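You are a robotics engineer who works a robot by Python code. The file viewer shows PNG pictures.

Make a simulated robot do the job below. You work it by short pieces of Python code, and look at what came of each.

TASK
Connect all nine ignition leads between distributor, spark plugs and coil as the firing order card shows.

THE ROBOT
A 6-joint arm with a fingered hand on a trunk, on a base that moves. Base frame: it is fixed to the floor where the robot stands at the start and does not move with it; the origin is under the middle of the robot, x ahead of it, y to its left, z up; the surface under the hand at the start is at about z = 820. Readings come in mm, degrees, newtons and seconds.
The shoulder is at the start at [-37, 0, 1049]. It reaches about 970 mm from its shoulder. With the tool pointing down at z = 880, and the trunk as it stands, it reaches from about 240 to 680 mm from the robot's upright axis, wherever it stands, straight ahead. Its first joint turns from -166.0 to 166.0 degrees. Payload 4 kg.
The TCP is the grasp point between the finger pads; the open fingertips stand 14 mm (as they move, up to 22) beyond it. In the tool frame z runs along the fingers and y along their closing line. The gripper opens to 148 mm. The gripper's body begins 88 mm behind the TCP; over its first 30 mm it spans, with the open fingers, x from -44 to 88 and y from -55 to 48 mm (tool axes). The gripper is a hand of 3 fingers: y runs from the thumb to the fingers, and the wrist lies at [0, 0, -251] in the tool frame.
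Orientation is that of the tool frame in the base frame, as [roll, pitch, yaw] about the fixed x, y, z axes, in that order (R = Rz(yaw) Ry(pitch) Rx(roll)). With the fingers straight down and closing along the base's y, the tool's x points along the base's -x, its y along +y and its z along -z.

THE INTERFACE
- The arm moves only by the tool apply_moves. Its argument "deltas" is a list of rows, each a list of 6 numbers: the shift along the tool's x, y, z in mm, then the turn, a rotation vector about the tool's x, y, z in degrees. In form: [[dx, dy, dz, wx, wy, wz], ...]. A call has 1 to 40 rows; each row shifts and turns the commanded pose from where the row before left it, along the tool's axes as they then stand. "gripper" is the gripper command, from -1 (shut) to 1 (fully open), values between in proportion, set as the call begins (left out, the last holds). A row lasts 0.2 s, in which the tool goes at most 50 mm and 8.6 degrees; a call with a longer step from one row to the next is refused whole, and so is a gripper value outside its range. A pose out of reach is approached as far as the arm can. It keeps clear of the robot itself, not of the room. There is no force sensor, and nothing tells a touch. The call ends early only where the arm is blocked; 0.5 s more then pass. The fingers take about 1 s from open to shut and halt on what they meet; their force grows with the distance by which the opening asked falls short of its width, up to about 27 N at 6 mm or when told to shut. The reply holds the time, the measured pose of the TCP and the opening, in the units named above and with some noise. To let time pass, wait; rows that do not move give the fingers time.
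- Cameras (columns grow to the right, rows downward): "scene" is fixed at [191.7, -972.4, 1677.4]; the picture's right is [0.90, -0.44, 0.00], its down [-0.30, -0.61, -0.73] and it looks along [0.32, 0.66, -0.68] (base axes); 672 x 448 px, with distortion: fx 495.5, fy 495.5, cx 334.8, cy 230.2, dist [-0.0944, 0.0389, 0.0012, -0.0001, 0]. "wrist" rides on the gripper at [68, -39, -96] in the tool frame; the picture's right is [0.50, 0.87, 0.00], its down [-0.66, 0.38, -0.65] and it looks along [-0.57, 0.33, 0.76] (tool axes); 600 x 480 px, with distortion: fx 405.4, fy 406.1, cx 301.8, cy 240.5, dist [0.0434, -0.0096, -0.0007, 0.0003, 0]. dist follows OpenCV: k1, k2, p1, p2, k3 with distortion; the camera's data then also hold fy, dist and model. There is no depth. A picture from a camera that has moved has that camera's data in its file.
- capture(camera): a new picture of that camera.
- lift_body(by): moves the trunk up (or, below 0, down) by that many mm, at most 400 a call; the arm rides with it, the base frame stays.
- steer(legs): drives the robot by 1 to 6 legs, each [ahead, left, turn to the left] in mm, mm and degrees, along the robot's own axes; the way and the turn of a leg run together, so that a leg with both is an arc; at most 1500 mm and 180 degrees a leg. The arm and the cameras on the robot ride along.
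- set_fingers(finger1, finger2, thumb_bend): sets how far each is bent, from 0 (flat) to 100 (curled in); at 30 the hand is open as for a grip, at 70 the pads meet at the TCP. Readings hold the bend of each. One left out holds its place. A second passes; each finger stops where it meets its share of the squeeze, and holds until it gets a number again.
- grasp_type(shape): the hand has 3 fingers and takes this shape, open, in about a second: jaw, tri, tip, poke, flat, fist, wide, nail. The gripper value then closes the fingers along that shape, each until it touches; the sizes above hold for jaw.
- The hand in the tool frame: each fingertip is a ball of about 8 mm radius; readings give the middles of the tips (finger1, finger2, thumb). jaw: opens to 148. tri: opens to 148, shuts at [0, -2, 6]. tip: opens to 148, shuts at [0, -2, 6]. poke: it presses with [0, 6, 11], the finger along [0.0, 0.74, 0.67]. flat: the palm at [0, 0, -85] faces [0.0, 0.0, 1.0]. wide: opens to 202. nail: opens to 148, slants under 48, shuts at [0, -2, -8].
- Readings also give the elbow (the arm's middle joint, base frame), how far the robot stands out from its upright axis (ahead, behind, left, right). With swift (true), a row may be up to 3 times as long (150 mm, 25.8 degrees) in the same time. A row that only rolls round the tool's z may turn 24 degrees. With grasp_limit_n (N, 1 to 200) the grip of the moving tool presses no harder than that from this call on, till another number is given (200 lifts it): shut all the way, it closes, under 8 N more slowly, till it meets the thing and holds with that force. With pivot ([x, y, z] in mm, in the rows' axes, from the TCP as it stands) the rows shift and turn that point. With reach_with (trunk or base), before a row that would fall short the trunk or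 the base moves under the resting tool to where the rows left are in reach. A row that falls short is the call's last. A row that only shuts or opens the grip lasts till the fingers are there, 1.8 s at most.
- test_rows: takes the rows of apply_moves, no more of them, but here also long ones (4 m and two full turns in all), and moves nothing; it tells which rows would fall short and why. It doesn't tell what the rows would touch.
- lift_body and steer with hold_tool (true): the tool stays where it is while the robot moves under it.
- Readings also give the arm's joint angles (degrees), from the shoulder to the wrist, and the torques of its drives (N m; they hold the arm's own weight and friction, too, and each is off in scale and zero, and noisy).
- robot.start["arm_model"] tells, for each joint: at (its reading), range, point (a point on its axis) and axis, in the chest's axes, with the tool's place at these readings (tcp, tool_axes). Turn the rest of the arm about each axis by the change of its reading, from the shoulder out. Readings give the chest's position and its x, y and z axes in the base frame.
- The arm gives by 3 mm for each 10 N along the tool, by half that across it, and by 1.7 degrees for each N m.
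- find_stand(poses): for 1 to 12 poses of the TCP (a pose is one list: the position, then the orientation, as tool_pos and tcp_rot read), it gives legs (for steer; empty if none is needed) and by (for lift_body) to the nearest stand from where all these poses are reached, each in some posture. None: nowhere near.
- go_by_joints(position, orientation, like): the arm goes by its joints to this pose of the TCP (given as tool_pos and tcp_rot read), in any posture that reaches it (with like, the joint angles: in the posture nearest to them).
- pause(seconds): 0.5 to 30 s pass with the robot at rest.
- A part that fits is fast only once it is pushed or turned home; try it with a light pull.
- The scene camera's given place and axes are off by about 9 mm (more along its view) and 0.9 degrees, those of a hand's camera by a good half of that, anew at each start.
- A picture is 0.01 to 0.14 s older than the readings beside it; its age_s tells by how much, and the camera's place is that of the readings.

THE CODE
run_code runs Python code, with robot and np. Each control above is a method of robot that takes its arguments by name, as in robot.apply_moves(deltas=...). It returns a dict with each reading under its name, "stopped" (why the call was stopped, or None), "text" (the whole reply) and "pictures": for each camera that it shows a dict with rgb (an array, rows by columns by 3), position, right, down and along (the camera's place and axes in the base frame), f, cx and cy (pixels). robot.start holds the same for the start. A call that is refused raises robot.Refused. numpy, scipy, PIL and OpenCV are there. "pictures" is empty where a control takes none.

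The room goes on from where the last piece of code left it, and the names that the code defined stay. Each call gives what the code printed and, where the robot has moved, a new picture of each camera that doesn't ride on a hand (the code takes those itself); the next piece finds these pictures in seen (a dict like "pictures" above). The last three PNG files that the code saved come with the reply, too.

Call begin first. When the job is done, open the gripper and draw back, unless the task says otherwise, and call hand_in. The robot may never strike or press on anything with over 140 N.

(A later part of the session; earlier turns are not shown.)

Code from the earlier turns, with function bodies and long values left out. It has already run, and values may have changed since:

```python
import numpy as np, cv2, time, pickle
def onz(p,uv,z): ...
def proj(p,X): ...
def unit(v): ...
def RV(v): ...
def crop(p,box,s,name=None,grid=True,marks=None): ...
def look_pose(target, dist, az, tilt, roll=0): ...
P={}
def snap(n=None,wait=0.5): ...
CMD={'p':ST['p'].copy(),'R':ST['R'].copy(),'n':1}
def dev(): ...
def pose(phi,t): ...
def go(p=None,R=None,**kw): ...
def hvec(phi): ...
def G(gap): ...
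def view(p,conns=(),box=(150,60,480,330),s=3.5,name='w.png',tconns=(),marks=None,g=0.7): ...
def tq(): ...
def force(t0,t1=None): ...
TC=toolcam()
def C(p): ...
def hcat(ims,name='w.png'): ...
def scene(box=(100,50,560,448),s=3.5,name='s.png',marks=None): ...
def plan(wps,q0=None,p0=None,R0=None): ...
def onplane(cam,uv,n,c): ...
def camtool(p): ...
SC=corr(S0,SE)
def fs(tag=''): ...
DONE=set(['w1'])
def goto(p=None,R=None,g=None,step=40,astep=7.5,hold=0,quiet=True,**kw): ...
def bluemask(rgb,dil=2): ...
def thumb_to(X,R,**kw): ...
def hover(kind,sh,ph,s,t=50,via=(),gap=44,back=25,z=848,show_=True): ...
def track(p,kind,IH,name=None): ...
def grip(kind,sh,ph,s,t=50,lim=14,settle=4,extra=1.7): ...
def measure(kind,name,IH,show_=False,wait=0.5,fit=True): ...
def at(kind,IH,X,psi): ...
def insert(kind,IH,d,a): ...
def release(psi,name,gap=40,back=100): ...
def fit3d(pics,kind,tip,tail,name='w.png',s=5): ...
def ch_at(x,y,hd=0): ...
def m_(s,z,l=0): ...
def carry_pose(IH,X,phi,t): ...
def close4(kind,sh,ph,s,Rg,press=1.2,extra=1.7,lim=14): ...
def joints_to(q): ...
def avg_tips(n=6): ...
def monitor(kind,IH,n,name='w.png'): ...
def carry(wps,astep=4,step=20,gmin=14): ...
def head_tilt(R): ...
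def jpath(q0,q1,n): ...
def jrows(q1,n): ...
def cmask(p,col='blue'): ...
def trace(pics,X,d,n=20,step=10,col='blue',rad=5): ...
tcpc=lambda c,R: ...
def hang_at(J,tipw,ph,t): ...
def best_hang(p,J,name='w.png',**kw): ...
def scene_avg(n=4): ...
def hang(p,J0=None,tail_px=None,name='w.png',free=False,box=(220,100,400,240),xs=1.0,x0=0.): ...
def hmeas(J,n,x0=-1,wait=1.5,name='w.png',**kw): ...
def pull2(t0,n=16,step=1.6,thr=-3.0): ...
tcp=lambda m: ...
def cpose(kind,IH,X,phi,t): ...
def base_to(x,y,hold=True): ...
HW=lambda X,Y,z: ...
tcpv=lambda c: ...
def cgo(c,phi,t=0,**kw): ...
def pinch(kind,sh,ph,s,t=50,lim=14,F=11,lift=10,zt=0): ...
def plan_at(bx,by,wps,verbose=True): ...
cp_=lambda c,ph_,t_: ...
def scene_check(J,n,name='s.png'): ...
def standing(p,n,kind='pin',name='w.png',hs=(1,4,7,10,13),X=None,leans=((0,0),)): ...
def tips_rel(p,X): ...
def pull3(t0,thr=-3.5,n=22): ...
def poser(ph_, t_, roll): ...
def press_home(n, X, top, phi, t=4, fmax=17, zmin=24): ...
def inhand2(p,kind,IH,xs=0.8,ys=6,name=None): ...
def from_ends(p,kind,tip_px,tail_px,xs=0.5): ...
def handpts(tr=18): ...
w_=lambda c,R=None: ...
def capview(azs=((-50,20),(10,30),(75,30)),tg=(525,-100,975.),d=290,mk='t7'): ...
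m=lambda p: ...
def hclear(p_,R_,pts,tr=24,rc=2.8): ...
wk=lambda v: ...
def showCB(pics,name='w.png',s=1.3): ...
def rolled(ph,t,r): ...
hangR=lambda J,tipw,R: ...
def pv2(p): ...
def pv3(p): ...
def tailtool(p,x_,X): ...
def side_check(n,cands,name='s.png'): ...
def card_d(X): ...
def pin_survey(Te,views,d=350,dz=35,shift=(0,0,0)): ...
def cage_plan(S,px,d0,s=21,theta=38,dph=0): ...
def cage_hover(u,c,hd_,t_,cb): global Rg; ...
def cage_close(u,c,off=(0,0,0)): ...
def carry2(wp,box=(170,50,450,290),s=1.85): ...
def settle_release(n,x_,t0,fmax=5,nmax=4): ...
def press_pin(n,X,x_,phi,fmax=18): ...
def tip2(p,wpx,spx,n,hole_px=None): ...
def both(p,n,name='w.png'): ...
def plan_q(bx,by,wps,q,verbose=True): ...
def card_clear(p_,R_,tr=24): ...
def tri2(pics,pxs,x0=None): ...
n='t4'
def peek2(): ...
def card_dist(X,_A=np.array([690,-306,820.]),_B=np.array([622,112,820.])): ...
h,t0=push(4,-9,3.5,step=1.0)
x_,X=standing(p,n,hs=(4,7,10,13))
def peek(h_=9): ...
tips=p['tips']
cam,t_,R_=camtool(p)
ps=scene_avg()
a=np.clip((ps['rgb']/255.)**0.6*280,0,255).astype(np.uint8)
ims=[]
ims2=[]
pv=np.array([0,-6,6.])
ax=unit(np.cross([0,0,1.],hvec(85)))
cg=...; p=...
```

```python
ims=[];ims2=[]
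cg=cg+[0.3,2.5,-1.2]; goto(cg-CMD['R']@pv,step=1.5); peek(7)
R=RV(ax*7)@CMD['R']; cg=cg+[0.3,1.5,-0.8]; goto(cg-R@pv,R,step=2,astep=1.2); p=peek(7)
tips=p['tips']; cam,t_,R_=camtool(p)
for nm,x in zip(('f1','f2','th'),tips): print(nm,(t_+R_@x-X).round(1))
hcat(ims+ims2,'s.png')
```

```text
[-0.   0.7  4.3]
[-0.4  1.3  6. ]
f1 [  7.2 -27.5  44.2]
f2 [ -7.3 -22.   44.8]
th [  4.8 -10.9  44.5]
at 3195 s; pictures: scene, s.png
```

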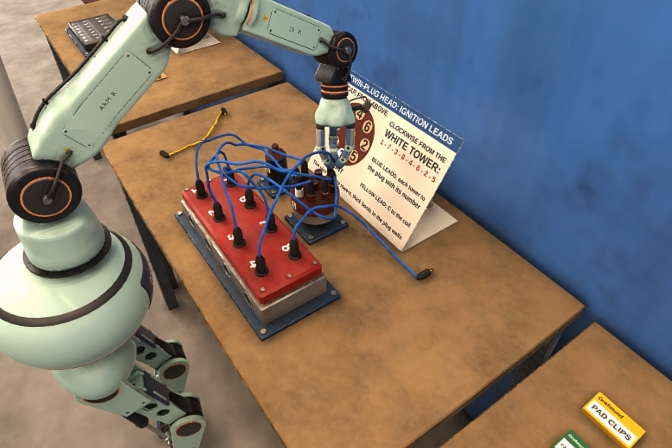

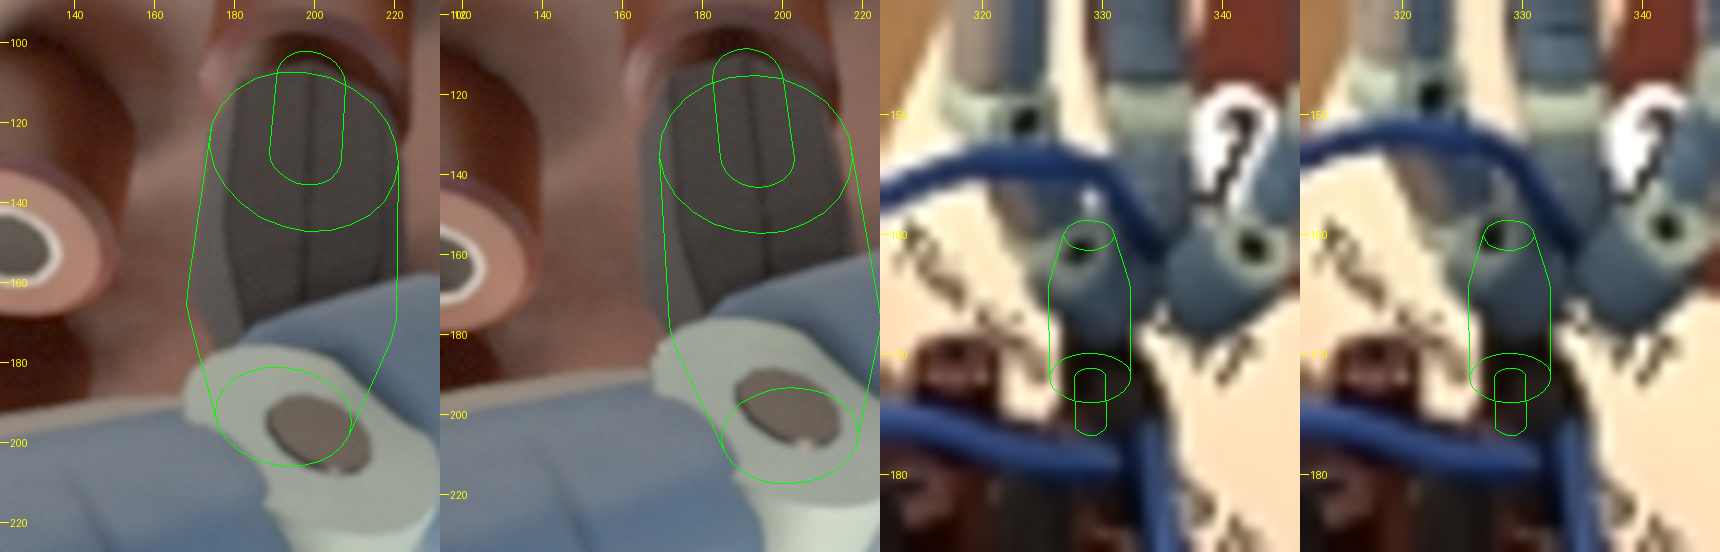

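```python
R=RV(ax*-10)@CMD['R']; cg=cg+[0,0,4]; goto(cg-R@pv,R,step=2,astep=2)
goto(g=G(24),hold=4,grasp_limit_n=200); goto(CMD['p']+[0,0,10],step=3)
go(X+np.array([0,0,75])-pose(70,3)@np.array([0,0,6.]),pose(70,3),step=4,astep=2); pC=snap('a',0.8)
x_,X=standing(pC,n,hs=(1,3,6,9)); s=scene((220,120,400,290),5,'s.png')
```

```text
standing: shoulder 6.1 above, lean (x,y) 0.1 2.5 deg score 65 | others [(65, 6.1, 0.0, 2.0), (65, 6.1, 0.0, 2.0), (64, 6.1, 0.0, 2.0)]
at 3201 s; pictures: scene, w.png, s.png
```

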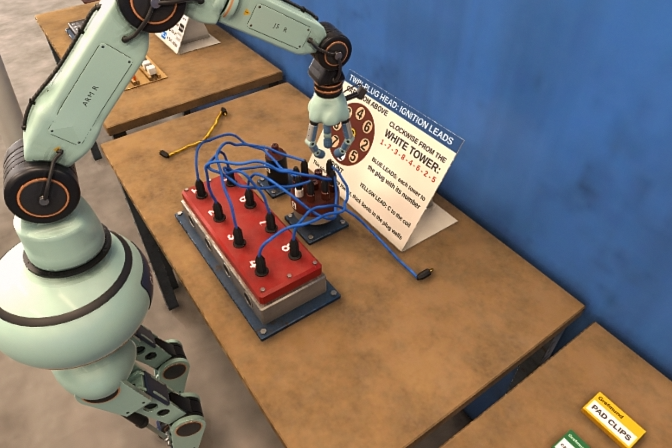

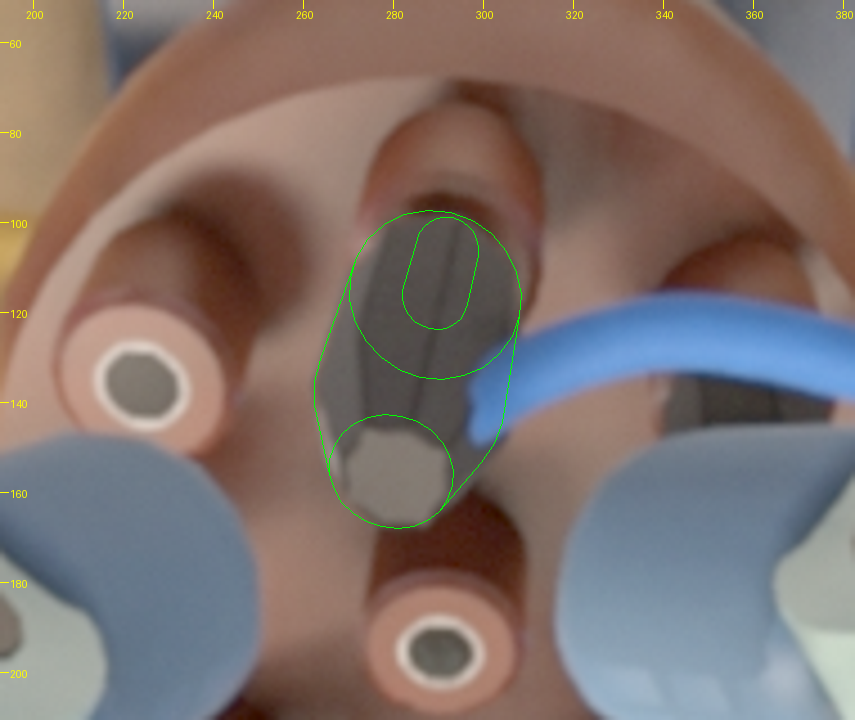

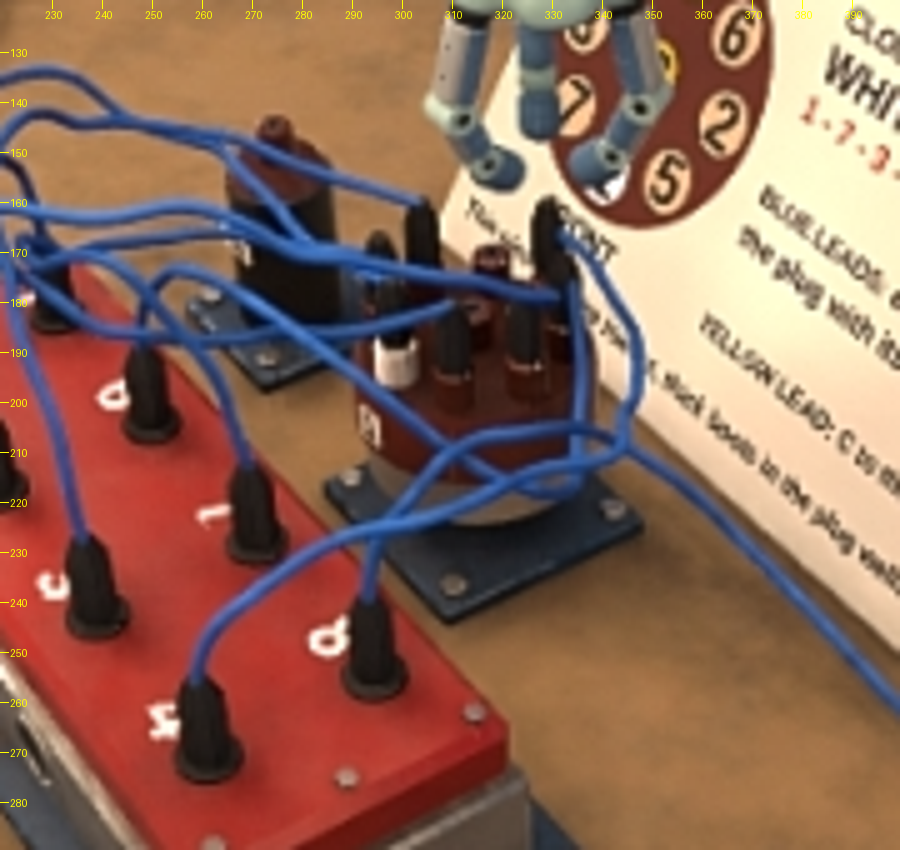

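```python
x_,X=press_pin(n,X,x_,70)
side_check(n,[x_])
```

```text
52.0:(0,0,3.6) 50.8:(-0,-0,5.0)
49.2:(1,-1,8.2) 48.0:(1,-1,8.4) 46.8:(1,-1,10.6) 45.6:(1,-1,9.7) 44.4:(1,-1,9.3) 43.2:(1,-1,9.0) 42.0:(1,-0,9.7) 40.8:(0,0,14.0) 39.6:(-0,0,16.3) 38.4:(-0,0,19.0)
tips end 42.9
standing: shoulder 0.3 above, lean (x,y) 0.1 0.5 deg score 78 | others [(77, 0.3, 0.0, 0.0), (77, 0.3, 0.0, 0.0)]
at 3216 s; pictures: scene, w.png, s.png
```

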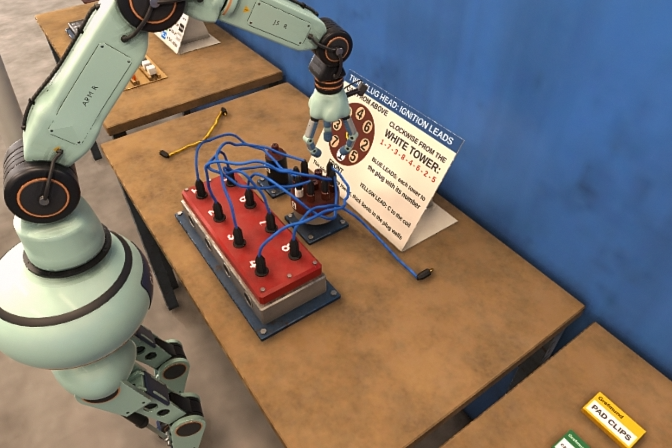

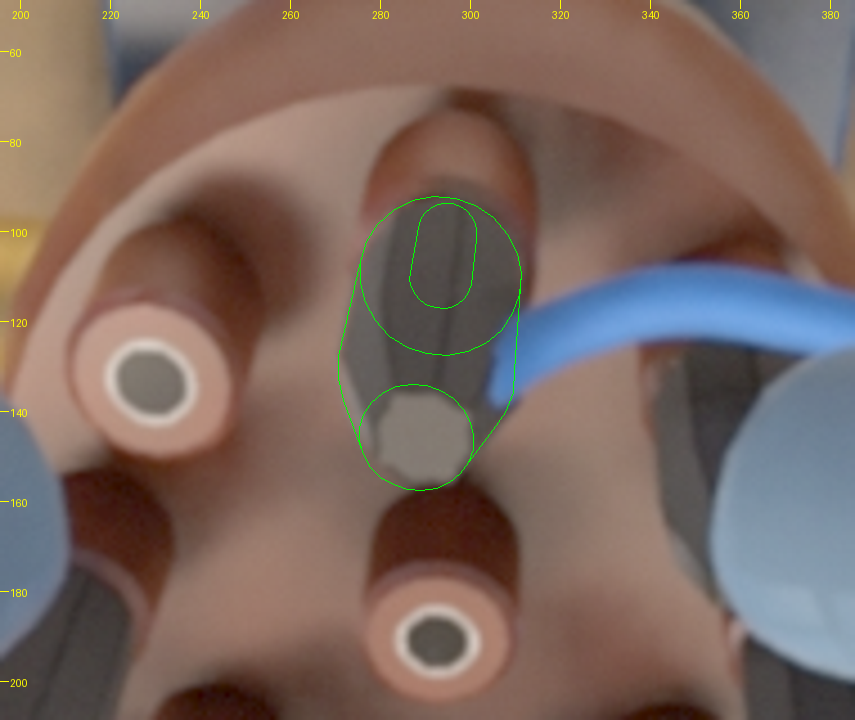

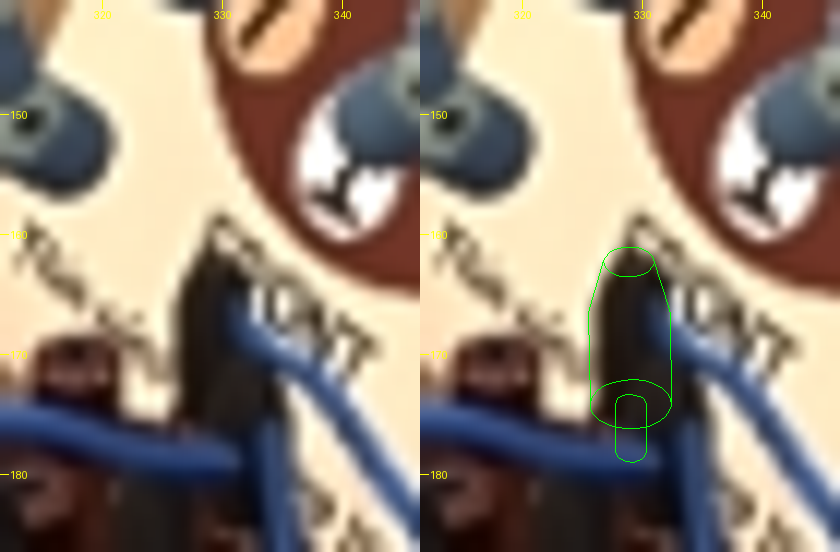

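```python
DONE.add('t4')
go(CMD['p']+[0,0,110],step=15,g=G(120))
tg=np.array([560,-290,960.])
W=[look_pose(tg,330,az,t_) for az,t_ in [(200,12),(290,25),(135,25)]]
print([round(card_clear(*w,tr=68)) for w in W],[w[0] for w in W]); ok,q=plan(W)
if ok:
    S2=[]
    for w in W: go(*w,astep=6,step=25); S2.append(snap('sv',0.6))
    hcat([view(s_,box=(60,30,560,450),s=1.3,name=None) for s_ in S2],'w.png')
```

```text
[198, 230, 157] [array([ 603.39, -274.03, 1160.89]), array([ 528.98, -205.26, 1145.34]), array([ 623.92, -353.69, 1145.34])]
path: margin 47 jump 11 min|q5| 45 end [21. 18.  0. 94. 28. 45. 63.]
path: margin 36 jump 5 min|q5| 47 end [14. 25.  0. 82. 14. 79. -8.]
path: margin 21 jump 6 min|q5| 53 end [ 17.  30.   0.  73.  -7.  59. 151.]
at 3231 s; pictures: scene, w.png
```

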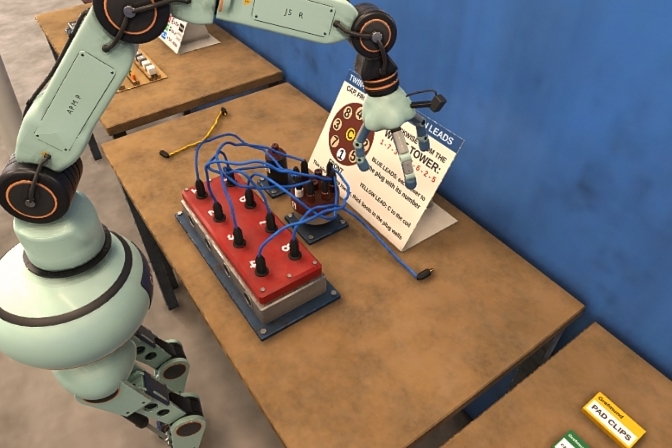

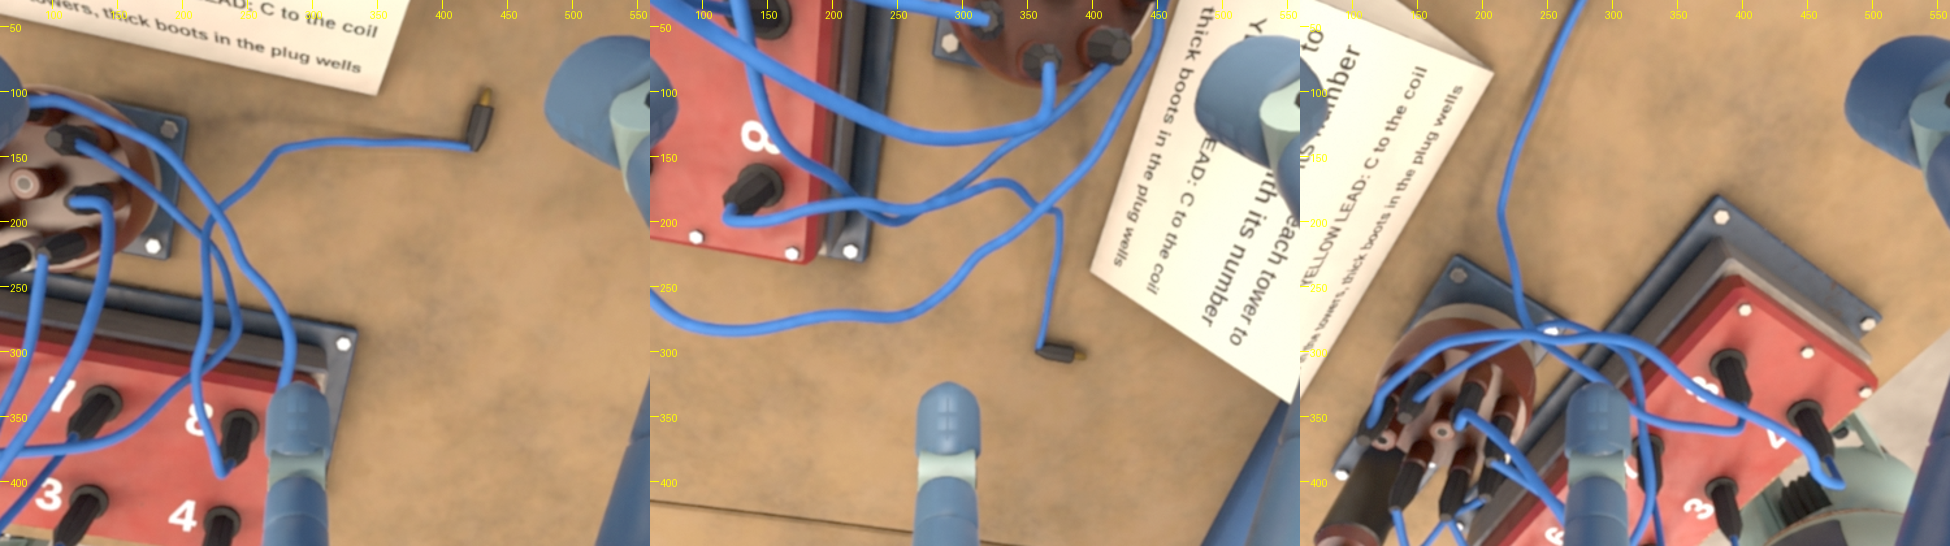

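```python
Te=onz(SC,(417,277),831); print(Te)
W=[look_pose(Te+[-15,5,15],d_,az,t_) for az,t_,d_ in [(130,18,340),(205,12,360),(260,16,370),(310,27,370)]]
W[2]=(W[2][0]+[-60,0,0],W[2][1])
print([round(card_clear(*w,tr=68)) for w in W],[w[0] for w in W]); ok,q=plan(W)
if ok:
    S=[]
    for i,w in enumerate(W):
        go(*w,astep=6,step=25)
        if i!=2: S.append(snap('sv',0.6))
    ims=[]
    for s_ in S:
        c_=proj(C(s_),Te); ims.append(view(s_,box=(round(c_[0])-80,round(c_[1])-80,round(c_[0])+80,round(c_[1])+80),s=3.6,name=None))
    hcat(ims,'w.png')
```

```text
[ 681.69 -395.93  831.  ]
[134, 98, 127, 159] [array([ 711.85, -444.5 , 1050.46]), array([ 714.18, -368.61, 1076.23]), array([ 618.89, -320.82, 1081.62]), array([ 592.77, -303.08, 1063.71])]
path: margin 16 jump 5 min|q5| 54 end [ 20.  51.   0.  51. -12.  54. 156.]
path: margin 22 jump 8 min|q5| 43 end [25. 46.  0. 59. 29. 55. 56.]
path: margin 34 jump 5 min|q5| 57 end [26. 45.  0. 59. 26. 81.  7.]
path: margin 30 jump 4 min|q5| 82 end [ 19.  45.   0.  59.   9.  84. -31.]
at 3242 s; pictures: scene, w.png
```

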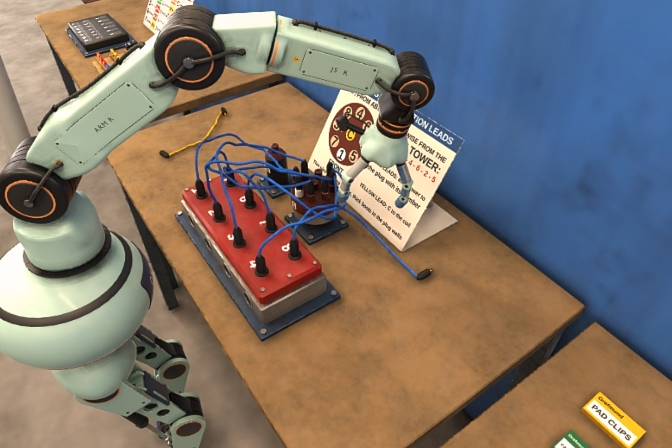

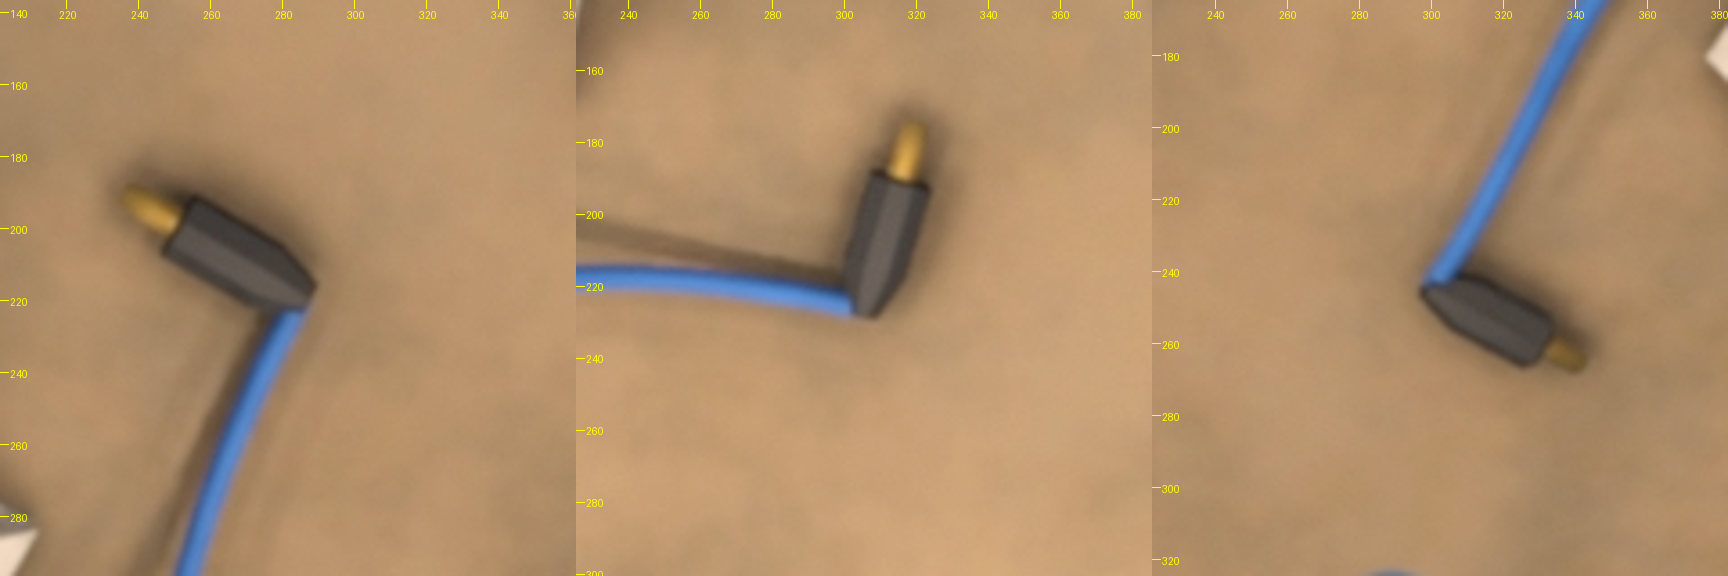

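```python
T8,e_=tri2(S,[(286,219),(305,225.5),(300.5,243)]); print(T8,e_)
cb8=trace(S,T8,(-0.3,0.9,0.25),n=20); print(np.round(cb8,1))
hcat([view(s_,box=(130,90,450,410),s=1.9,name=None,marks=[tuple(proj(C(s_),x)) for x in list(cb8)]) for s_ in S],'w.png')
```

```text
[ 677.97 -396.36  830.32] 0.9
[[ 678.  -396.4  830.3]
 [ 676.4 -387.5  835.6]
 [ 674.1 -377.3  837. ]
 [ 671.4 -367.9  839. ]
 [ 668.3 -358.6  841.2]
 [ 665.6 -349.4  843.9]
 [ 662.3 -340.2  846. ]
 [ 658.5 -331.5  849.8]
 [ 655.4 -323.1  854.4]
 [ 652.1 -314.5  858.4]
 [ 649.4 -305.   860.9]
 [ 646.4 -296.7  865.9]
 [ 643.  -288.3  870.2]
 [ 639.3 -280.   874.5]
 [ 635.3 -272.6  880.2]
 [ 630.8 -264.7  884.5]
 [ 626.4 -258.1  891. ]
 [ 620.9 -251.3  896. ]
 [ 613.9 -248.5  904.7]
 [ 608.4 -247.5  914. ]
 [ 602.  -245.5  921.5]]
at 3242 s; pictures: w.png
```

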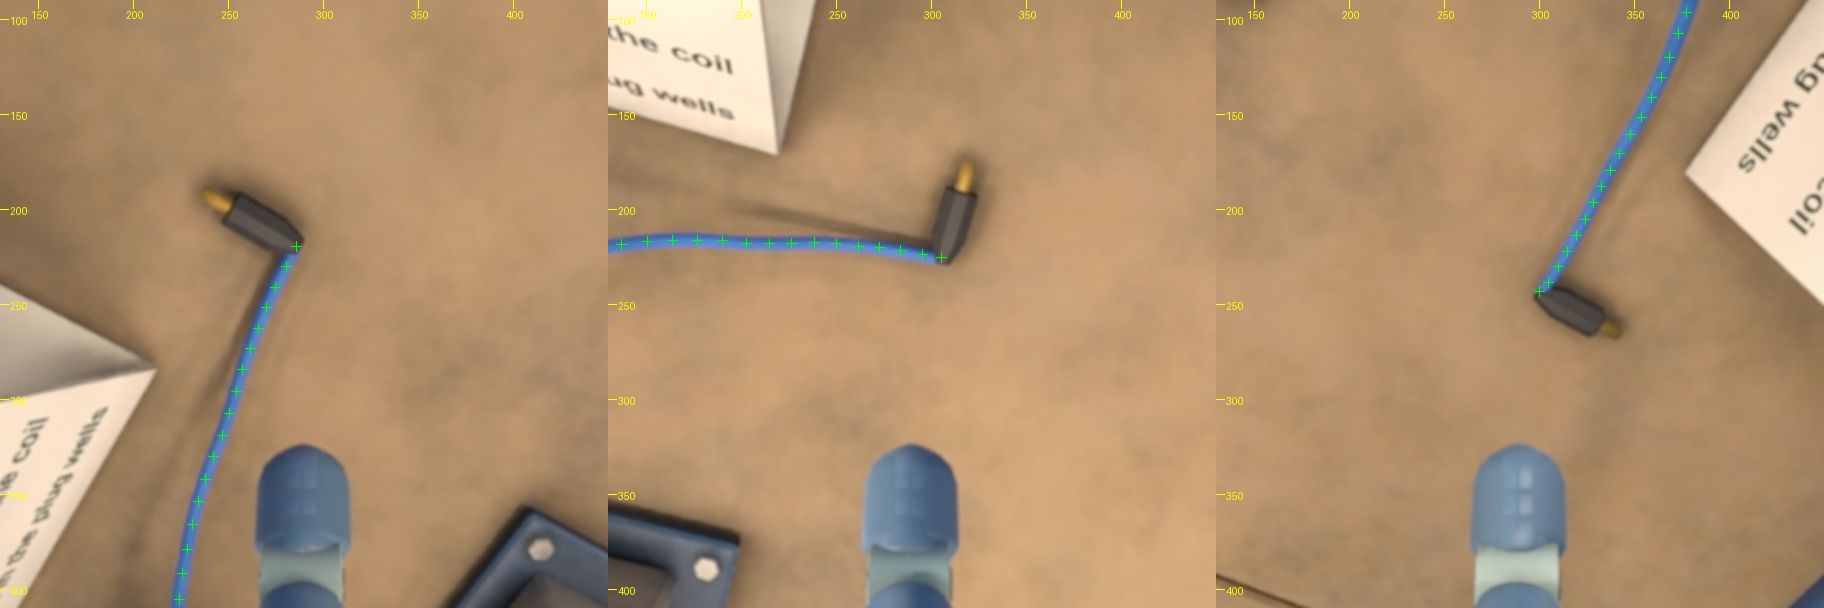

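```python
def poseS(D,t): return pose(D,t)@RV(np.array([0,0,-120.]))
cs_=lambda c,D,t:(tcpc(np.array(c,float),poseS(D,t)),poseS(D,t))
u=unit(T8-cb8[3]); c=T8-u*16.5; c[2]=836; D=-86; t=24; Rg=poseS(D,t); print(u,c,Rg.T@u)
lead4=trace(S2,tri2(S2[:2],[(226,188),(358,190)])[0],(0.5,0.8,0),n=3) if False else np.array([[500,-320,1000],[545,-275,985],[570,-245,975],[595,-200,975],[608,-150,985.]])
wp=[cs_((650,-400,1080),-20,5),cs_(c+[0,-10,190],D,12),cs_(c+[0,-8,90],D,t),cs_(c+[0,0,22],D,t),cs_(c,D,t)]
print([round(card_clear(*w,tr=20)) for w in wp],[round(hclear(*w,lead4,20)) for w in wp],[round(hclear(*w,cb8[2:],20)) for w in wp])
ok,q=plan(wp)
if ok:
    go(*wp[0],astep=6,step=20,g=G(24)); go(*wp[1],astep=6,step=20); go(*wp[2],step=12,astep=3); go(*wp[3],step=8)
    pA=snap('a',0.6); view(pA,box=(100,0,520,420),s=2,name='w.png',marks=[tuple(proj(C(pA),x)) for x in cb8[:8]]); s=scene((340,180,480,310),6,'s.png')
```

```text
[ 0.22 -0.93 -0.28] [ 674.39 -380.95  836.  ] [0.72 0.24 0.65]
[164, 103, 50, 21, 18] [158, 126, 92, 76, 70] [199, 163, 72, 9, 4]
path: margin 32 jump 5 min|q5| 73 end [22. 47.  0. 51.  2. 73. 57.]
path: margin 40 jump 6 min|q5| 68 end [ 17.  54.   0.  46. -11.  71. 132.]
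path: margin 23 jump 5 min|q5| 56 end [ 12.  58.   0.  58. -27.  56. 149.]
path: margin 20 jump 3 min|q5| 51 end [ 11.  64.   0.  57. -29.  51. 152.]
path: margin 19 jump 1 min|q5| 50 end [ 11.  67.   0.  56. -30.  50. 153.]
at 3253 s; pictures: scene, w.png, s.png
```

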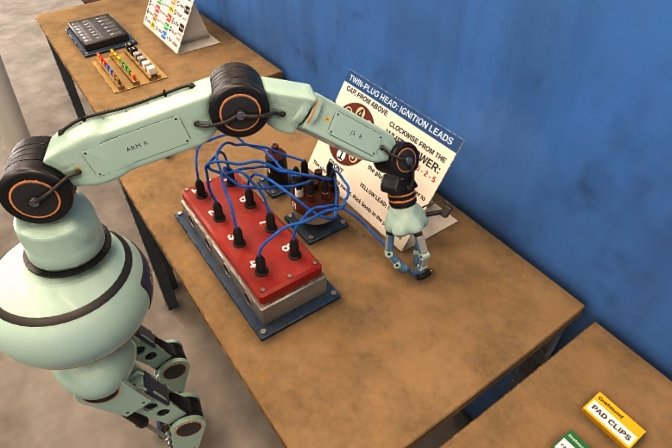

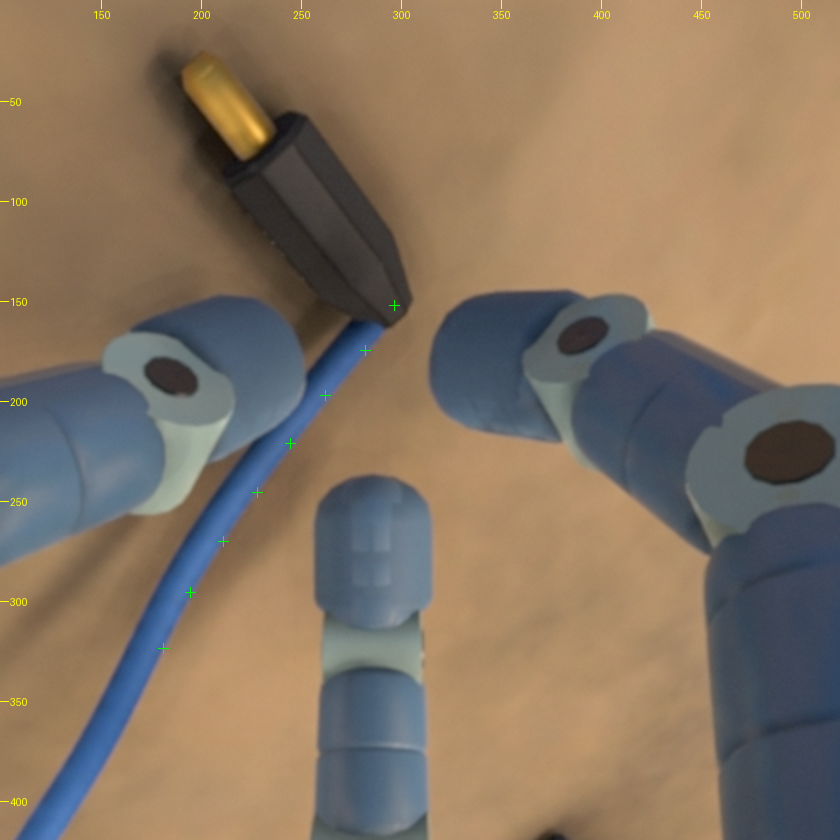

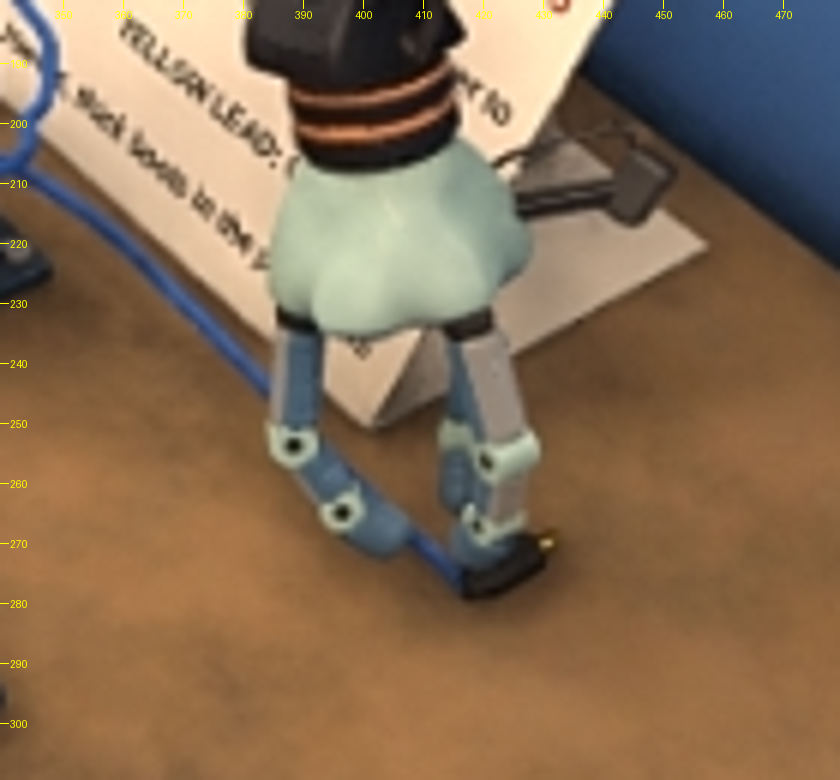

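```python
c=np.array([675.5,-380,834.5]); goto(*cs_(c+[0,0,9],D,t),g=G(20),step=3); t0=tq(); goto(*cs_(c,D,t),step=2,hold=1); pA=snap('a',0.5); print(force(t0),dev())
view(pA,box=(170,70,420,340),s=3,name='w.png',marks=[tuple(proj(TC,np.array([0,0,6.])))+((255,0,255),)]); s=scene((380,230,450,295),10,'s.png')
```

```text
[-0.28 -0.75  7.41] (array([ 0.47, -1.83, -1.58]), array([ 0.46, -0.07,  0.33]))
at 3257 s; pictures: scene, w.png, s.png
```

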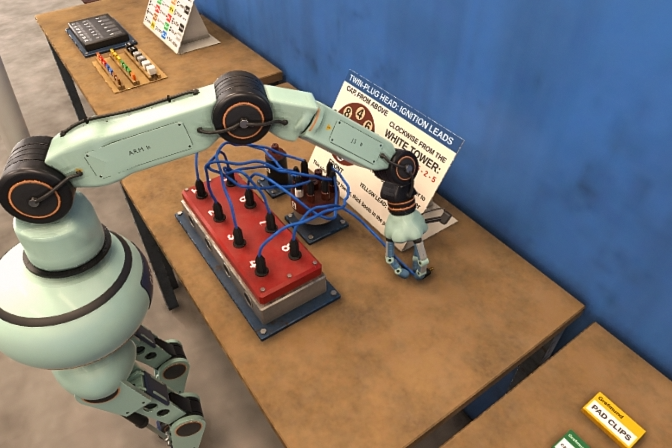

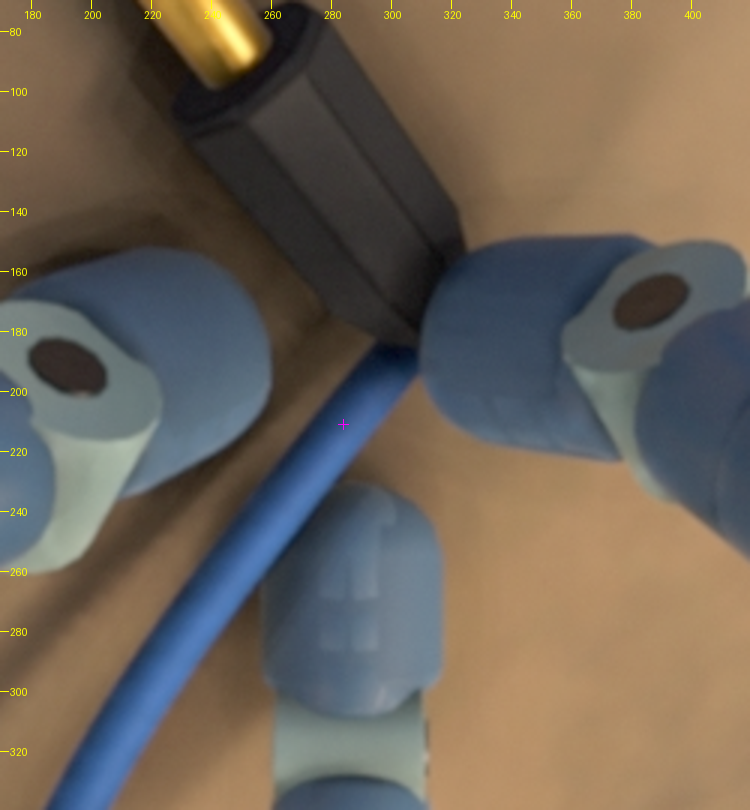

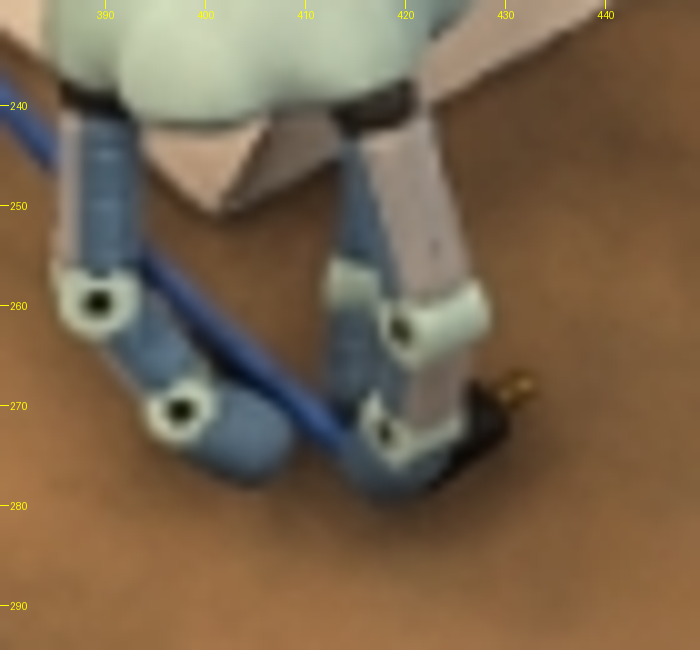

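```python
goto(CMD['p']+[0,0,2.5],step=2); goto(CMD['p']+hvec(100)*4.5,step=2); goto(CMD['p']+[0,0,-1.2],step=2,hold=1); pA=snap('a',0.5); print(force(t0))
goto(g=-1,hold=5,grasp_limit_n=10); fs(); pB=snap('b',0.5)
goto(g=-1,hold=2,grasp_limit_n=18); goto(CMD['p']+[-6,0,30],step=4); goto(CMD['p']+[-6,4,35],step=5); pC=snap('b',1.5); fs()
hcat([view(x,box=(180,70,400,320),s=2.6,name=None) for x in (pA,pB,pC)],'w.png'); s=scene((350,200,460,300),8,'s.png')
```

```text
[-1.49  0.19  4.86]
 1.9 [70.0, 68.0, 70.0] [[8.3, 4.7, 2.7], [-8.6, 7.6, 7.2], [1.1, -9.2, 6.2]]
 0.0 [71.0, 69.0, 70.0] [[6.4, 3.7, 2.6], [-7.5, 5.8, 7.8], [0.6, -8.7, 6.9]]
at 3269 s; pictures: scene, w.png, s.png
```

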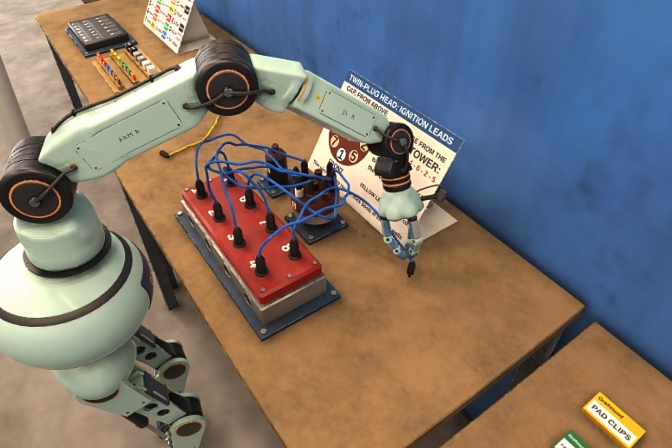

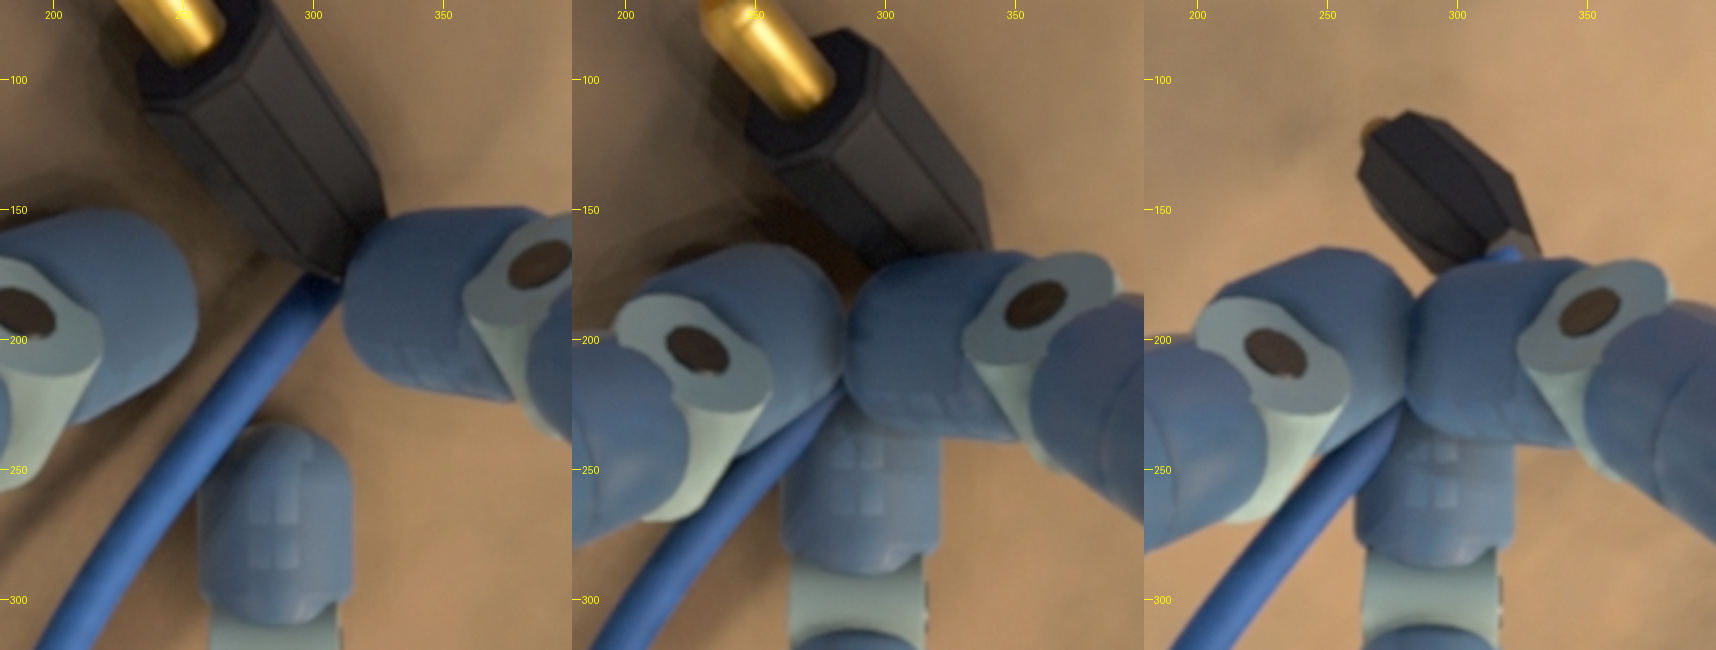

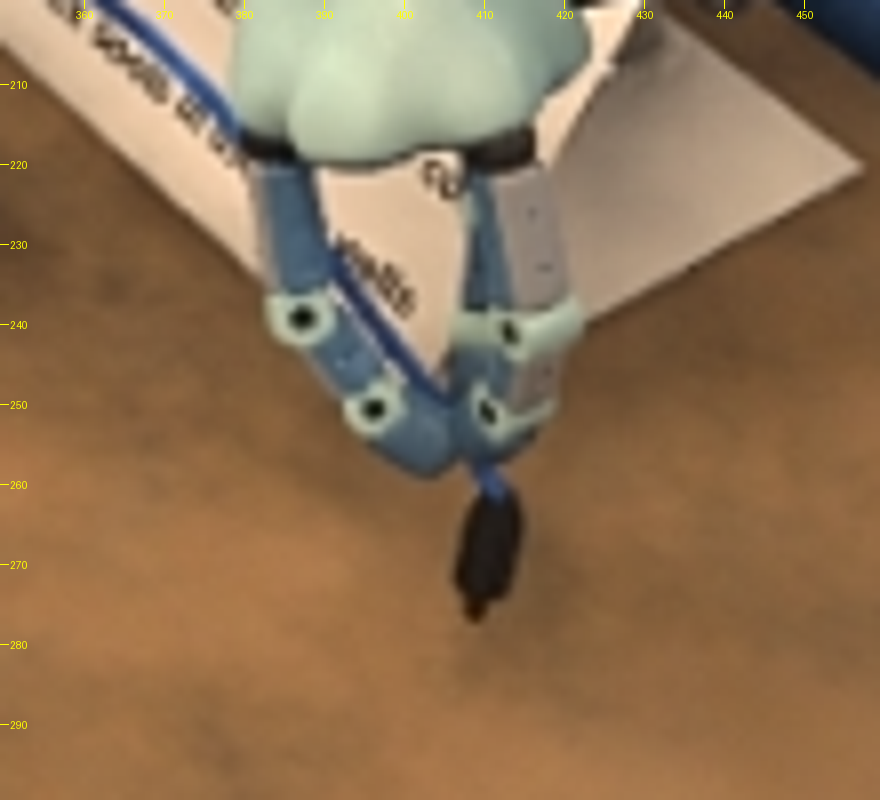

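```python
wp=[cs_((665,-375,980),-68,22),cs_((700,-330,1035),-38,20),cs_((715,-245,1060),3,20),cs_((685,-165,1070),48,18)]
print([round(card_clear(*w,tr=10)) for w in wp])
carry2(wp,box=(220,70,460,300),s=2.5)
p=snap('b',1.0); fs(); view(p,box=(100,0,500,380),s=2.2,name='w.png')
```

```text
[89, 90, 74, 95]
path: margin 26 jump 9 min|q5| 47 end [ 13.  47.   0.  71. -23.  47. 129.]
path: margin 49 jump 7 min|q5| 46 end [ 12.  43.   0.  68. -10.  47.  92.]
path: margin 67 jump 6 min|q5| 45 end [10. 40.  0. 70.  7. 47. 43.]
path: margin 56 jump 6 min|q5| 48 end [ 7. 39.  0. 68. 18. 59. -4.]
 0.0 [72.0, 69.0, 70.0] [[5.2, 3.0, 3.3], [-7.5, 5.8, 7.8], [0.6, -8.7, 6.9]]
at 3290 s; pictures: scene, s.png, w.png
```

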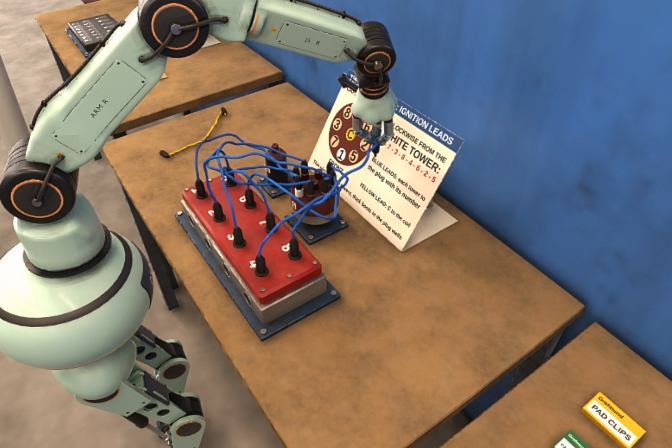

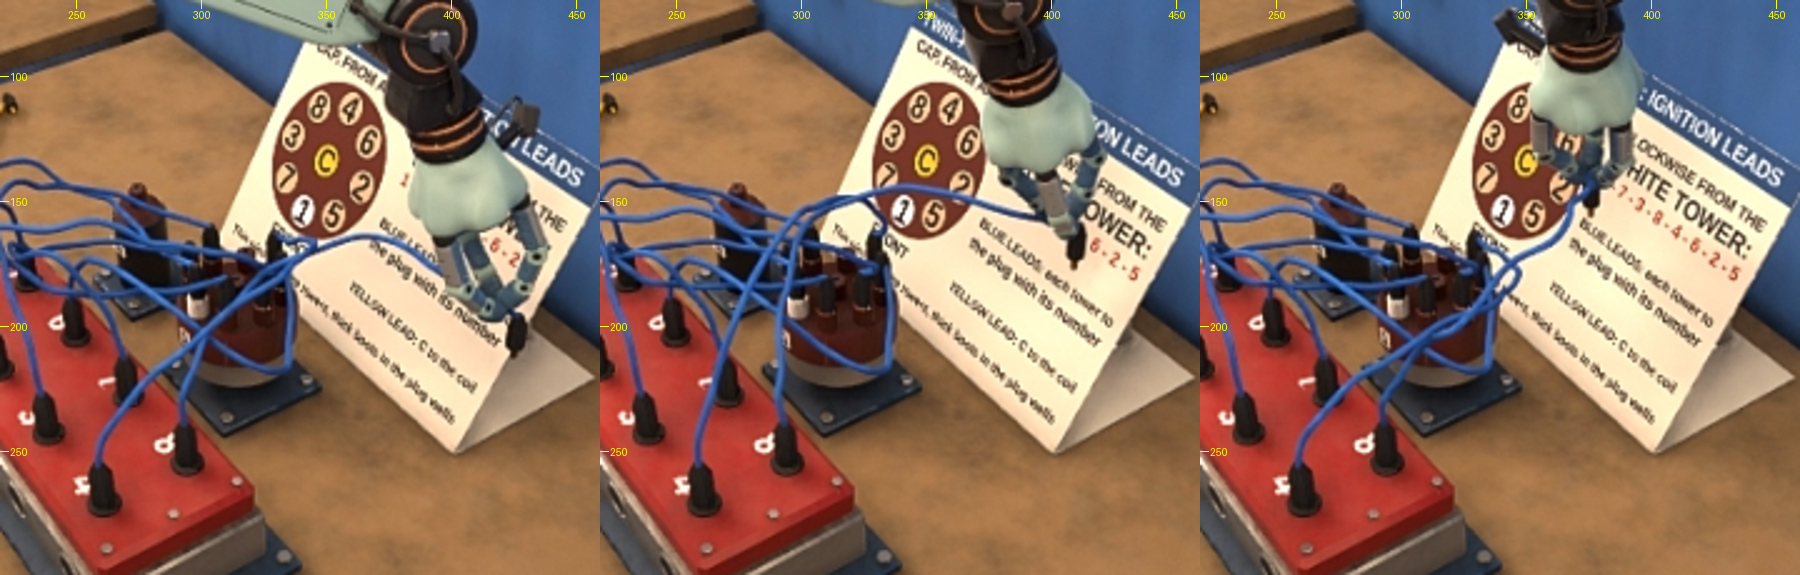

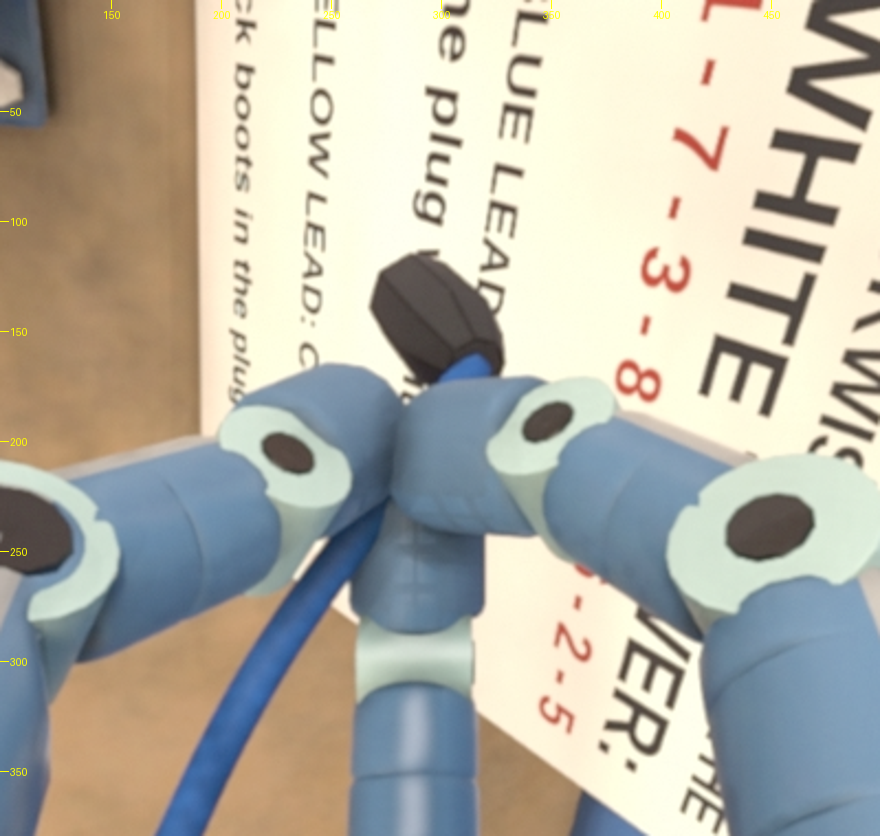

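```python
n='t8'; J=onplane(TC,(315,163),[-0.5,0.866,0],0); print(J)
wp=[cs_((640,-122,1062),80,22),hangR(J,P[n]+[10,3,38],poseS(100,16))]
carry2(wp,box=(250,90,400,240),s=5)
p=snap('b',1.5); fs(); view(p,box=(150,0,450,330),s=2.6,name='w.png',marks=[tuple(proj(C(p),P[n]))])
```

```text
[10.15  5.86 24.89]
path: margin 49 jump 6 min|q5| 60 end [  7.  38.   0.  72.  25.  66. -38.]
path: margin 48 jump 3 min|q5| 66 end [  2.  34.   0.  80.  17.  67. -50.]
 0.0 [72.0, 69.0, 70.0] [[5.2, 3.0, 3.3], [-6.6, 5.0, 6.4], [0.6, -8.7, 6.9]]
at 3300 s; pictures: scene, s.png, w.png
```

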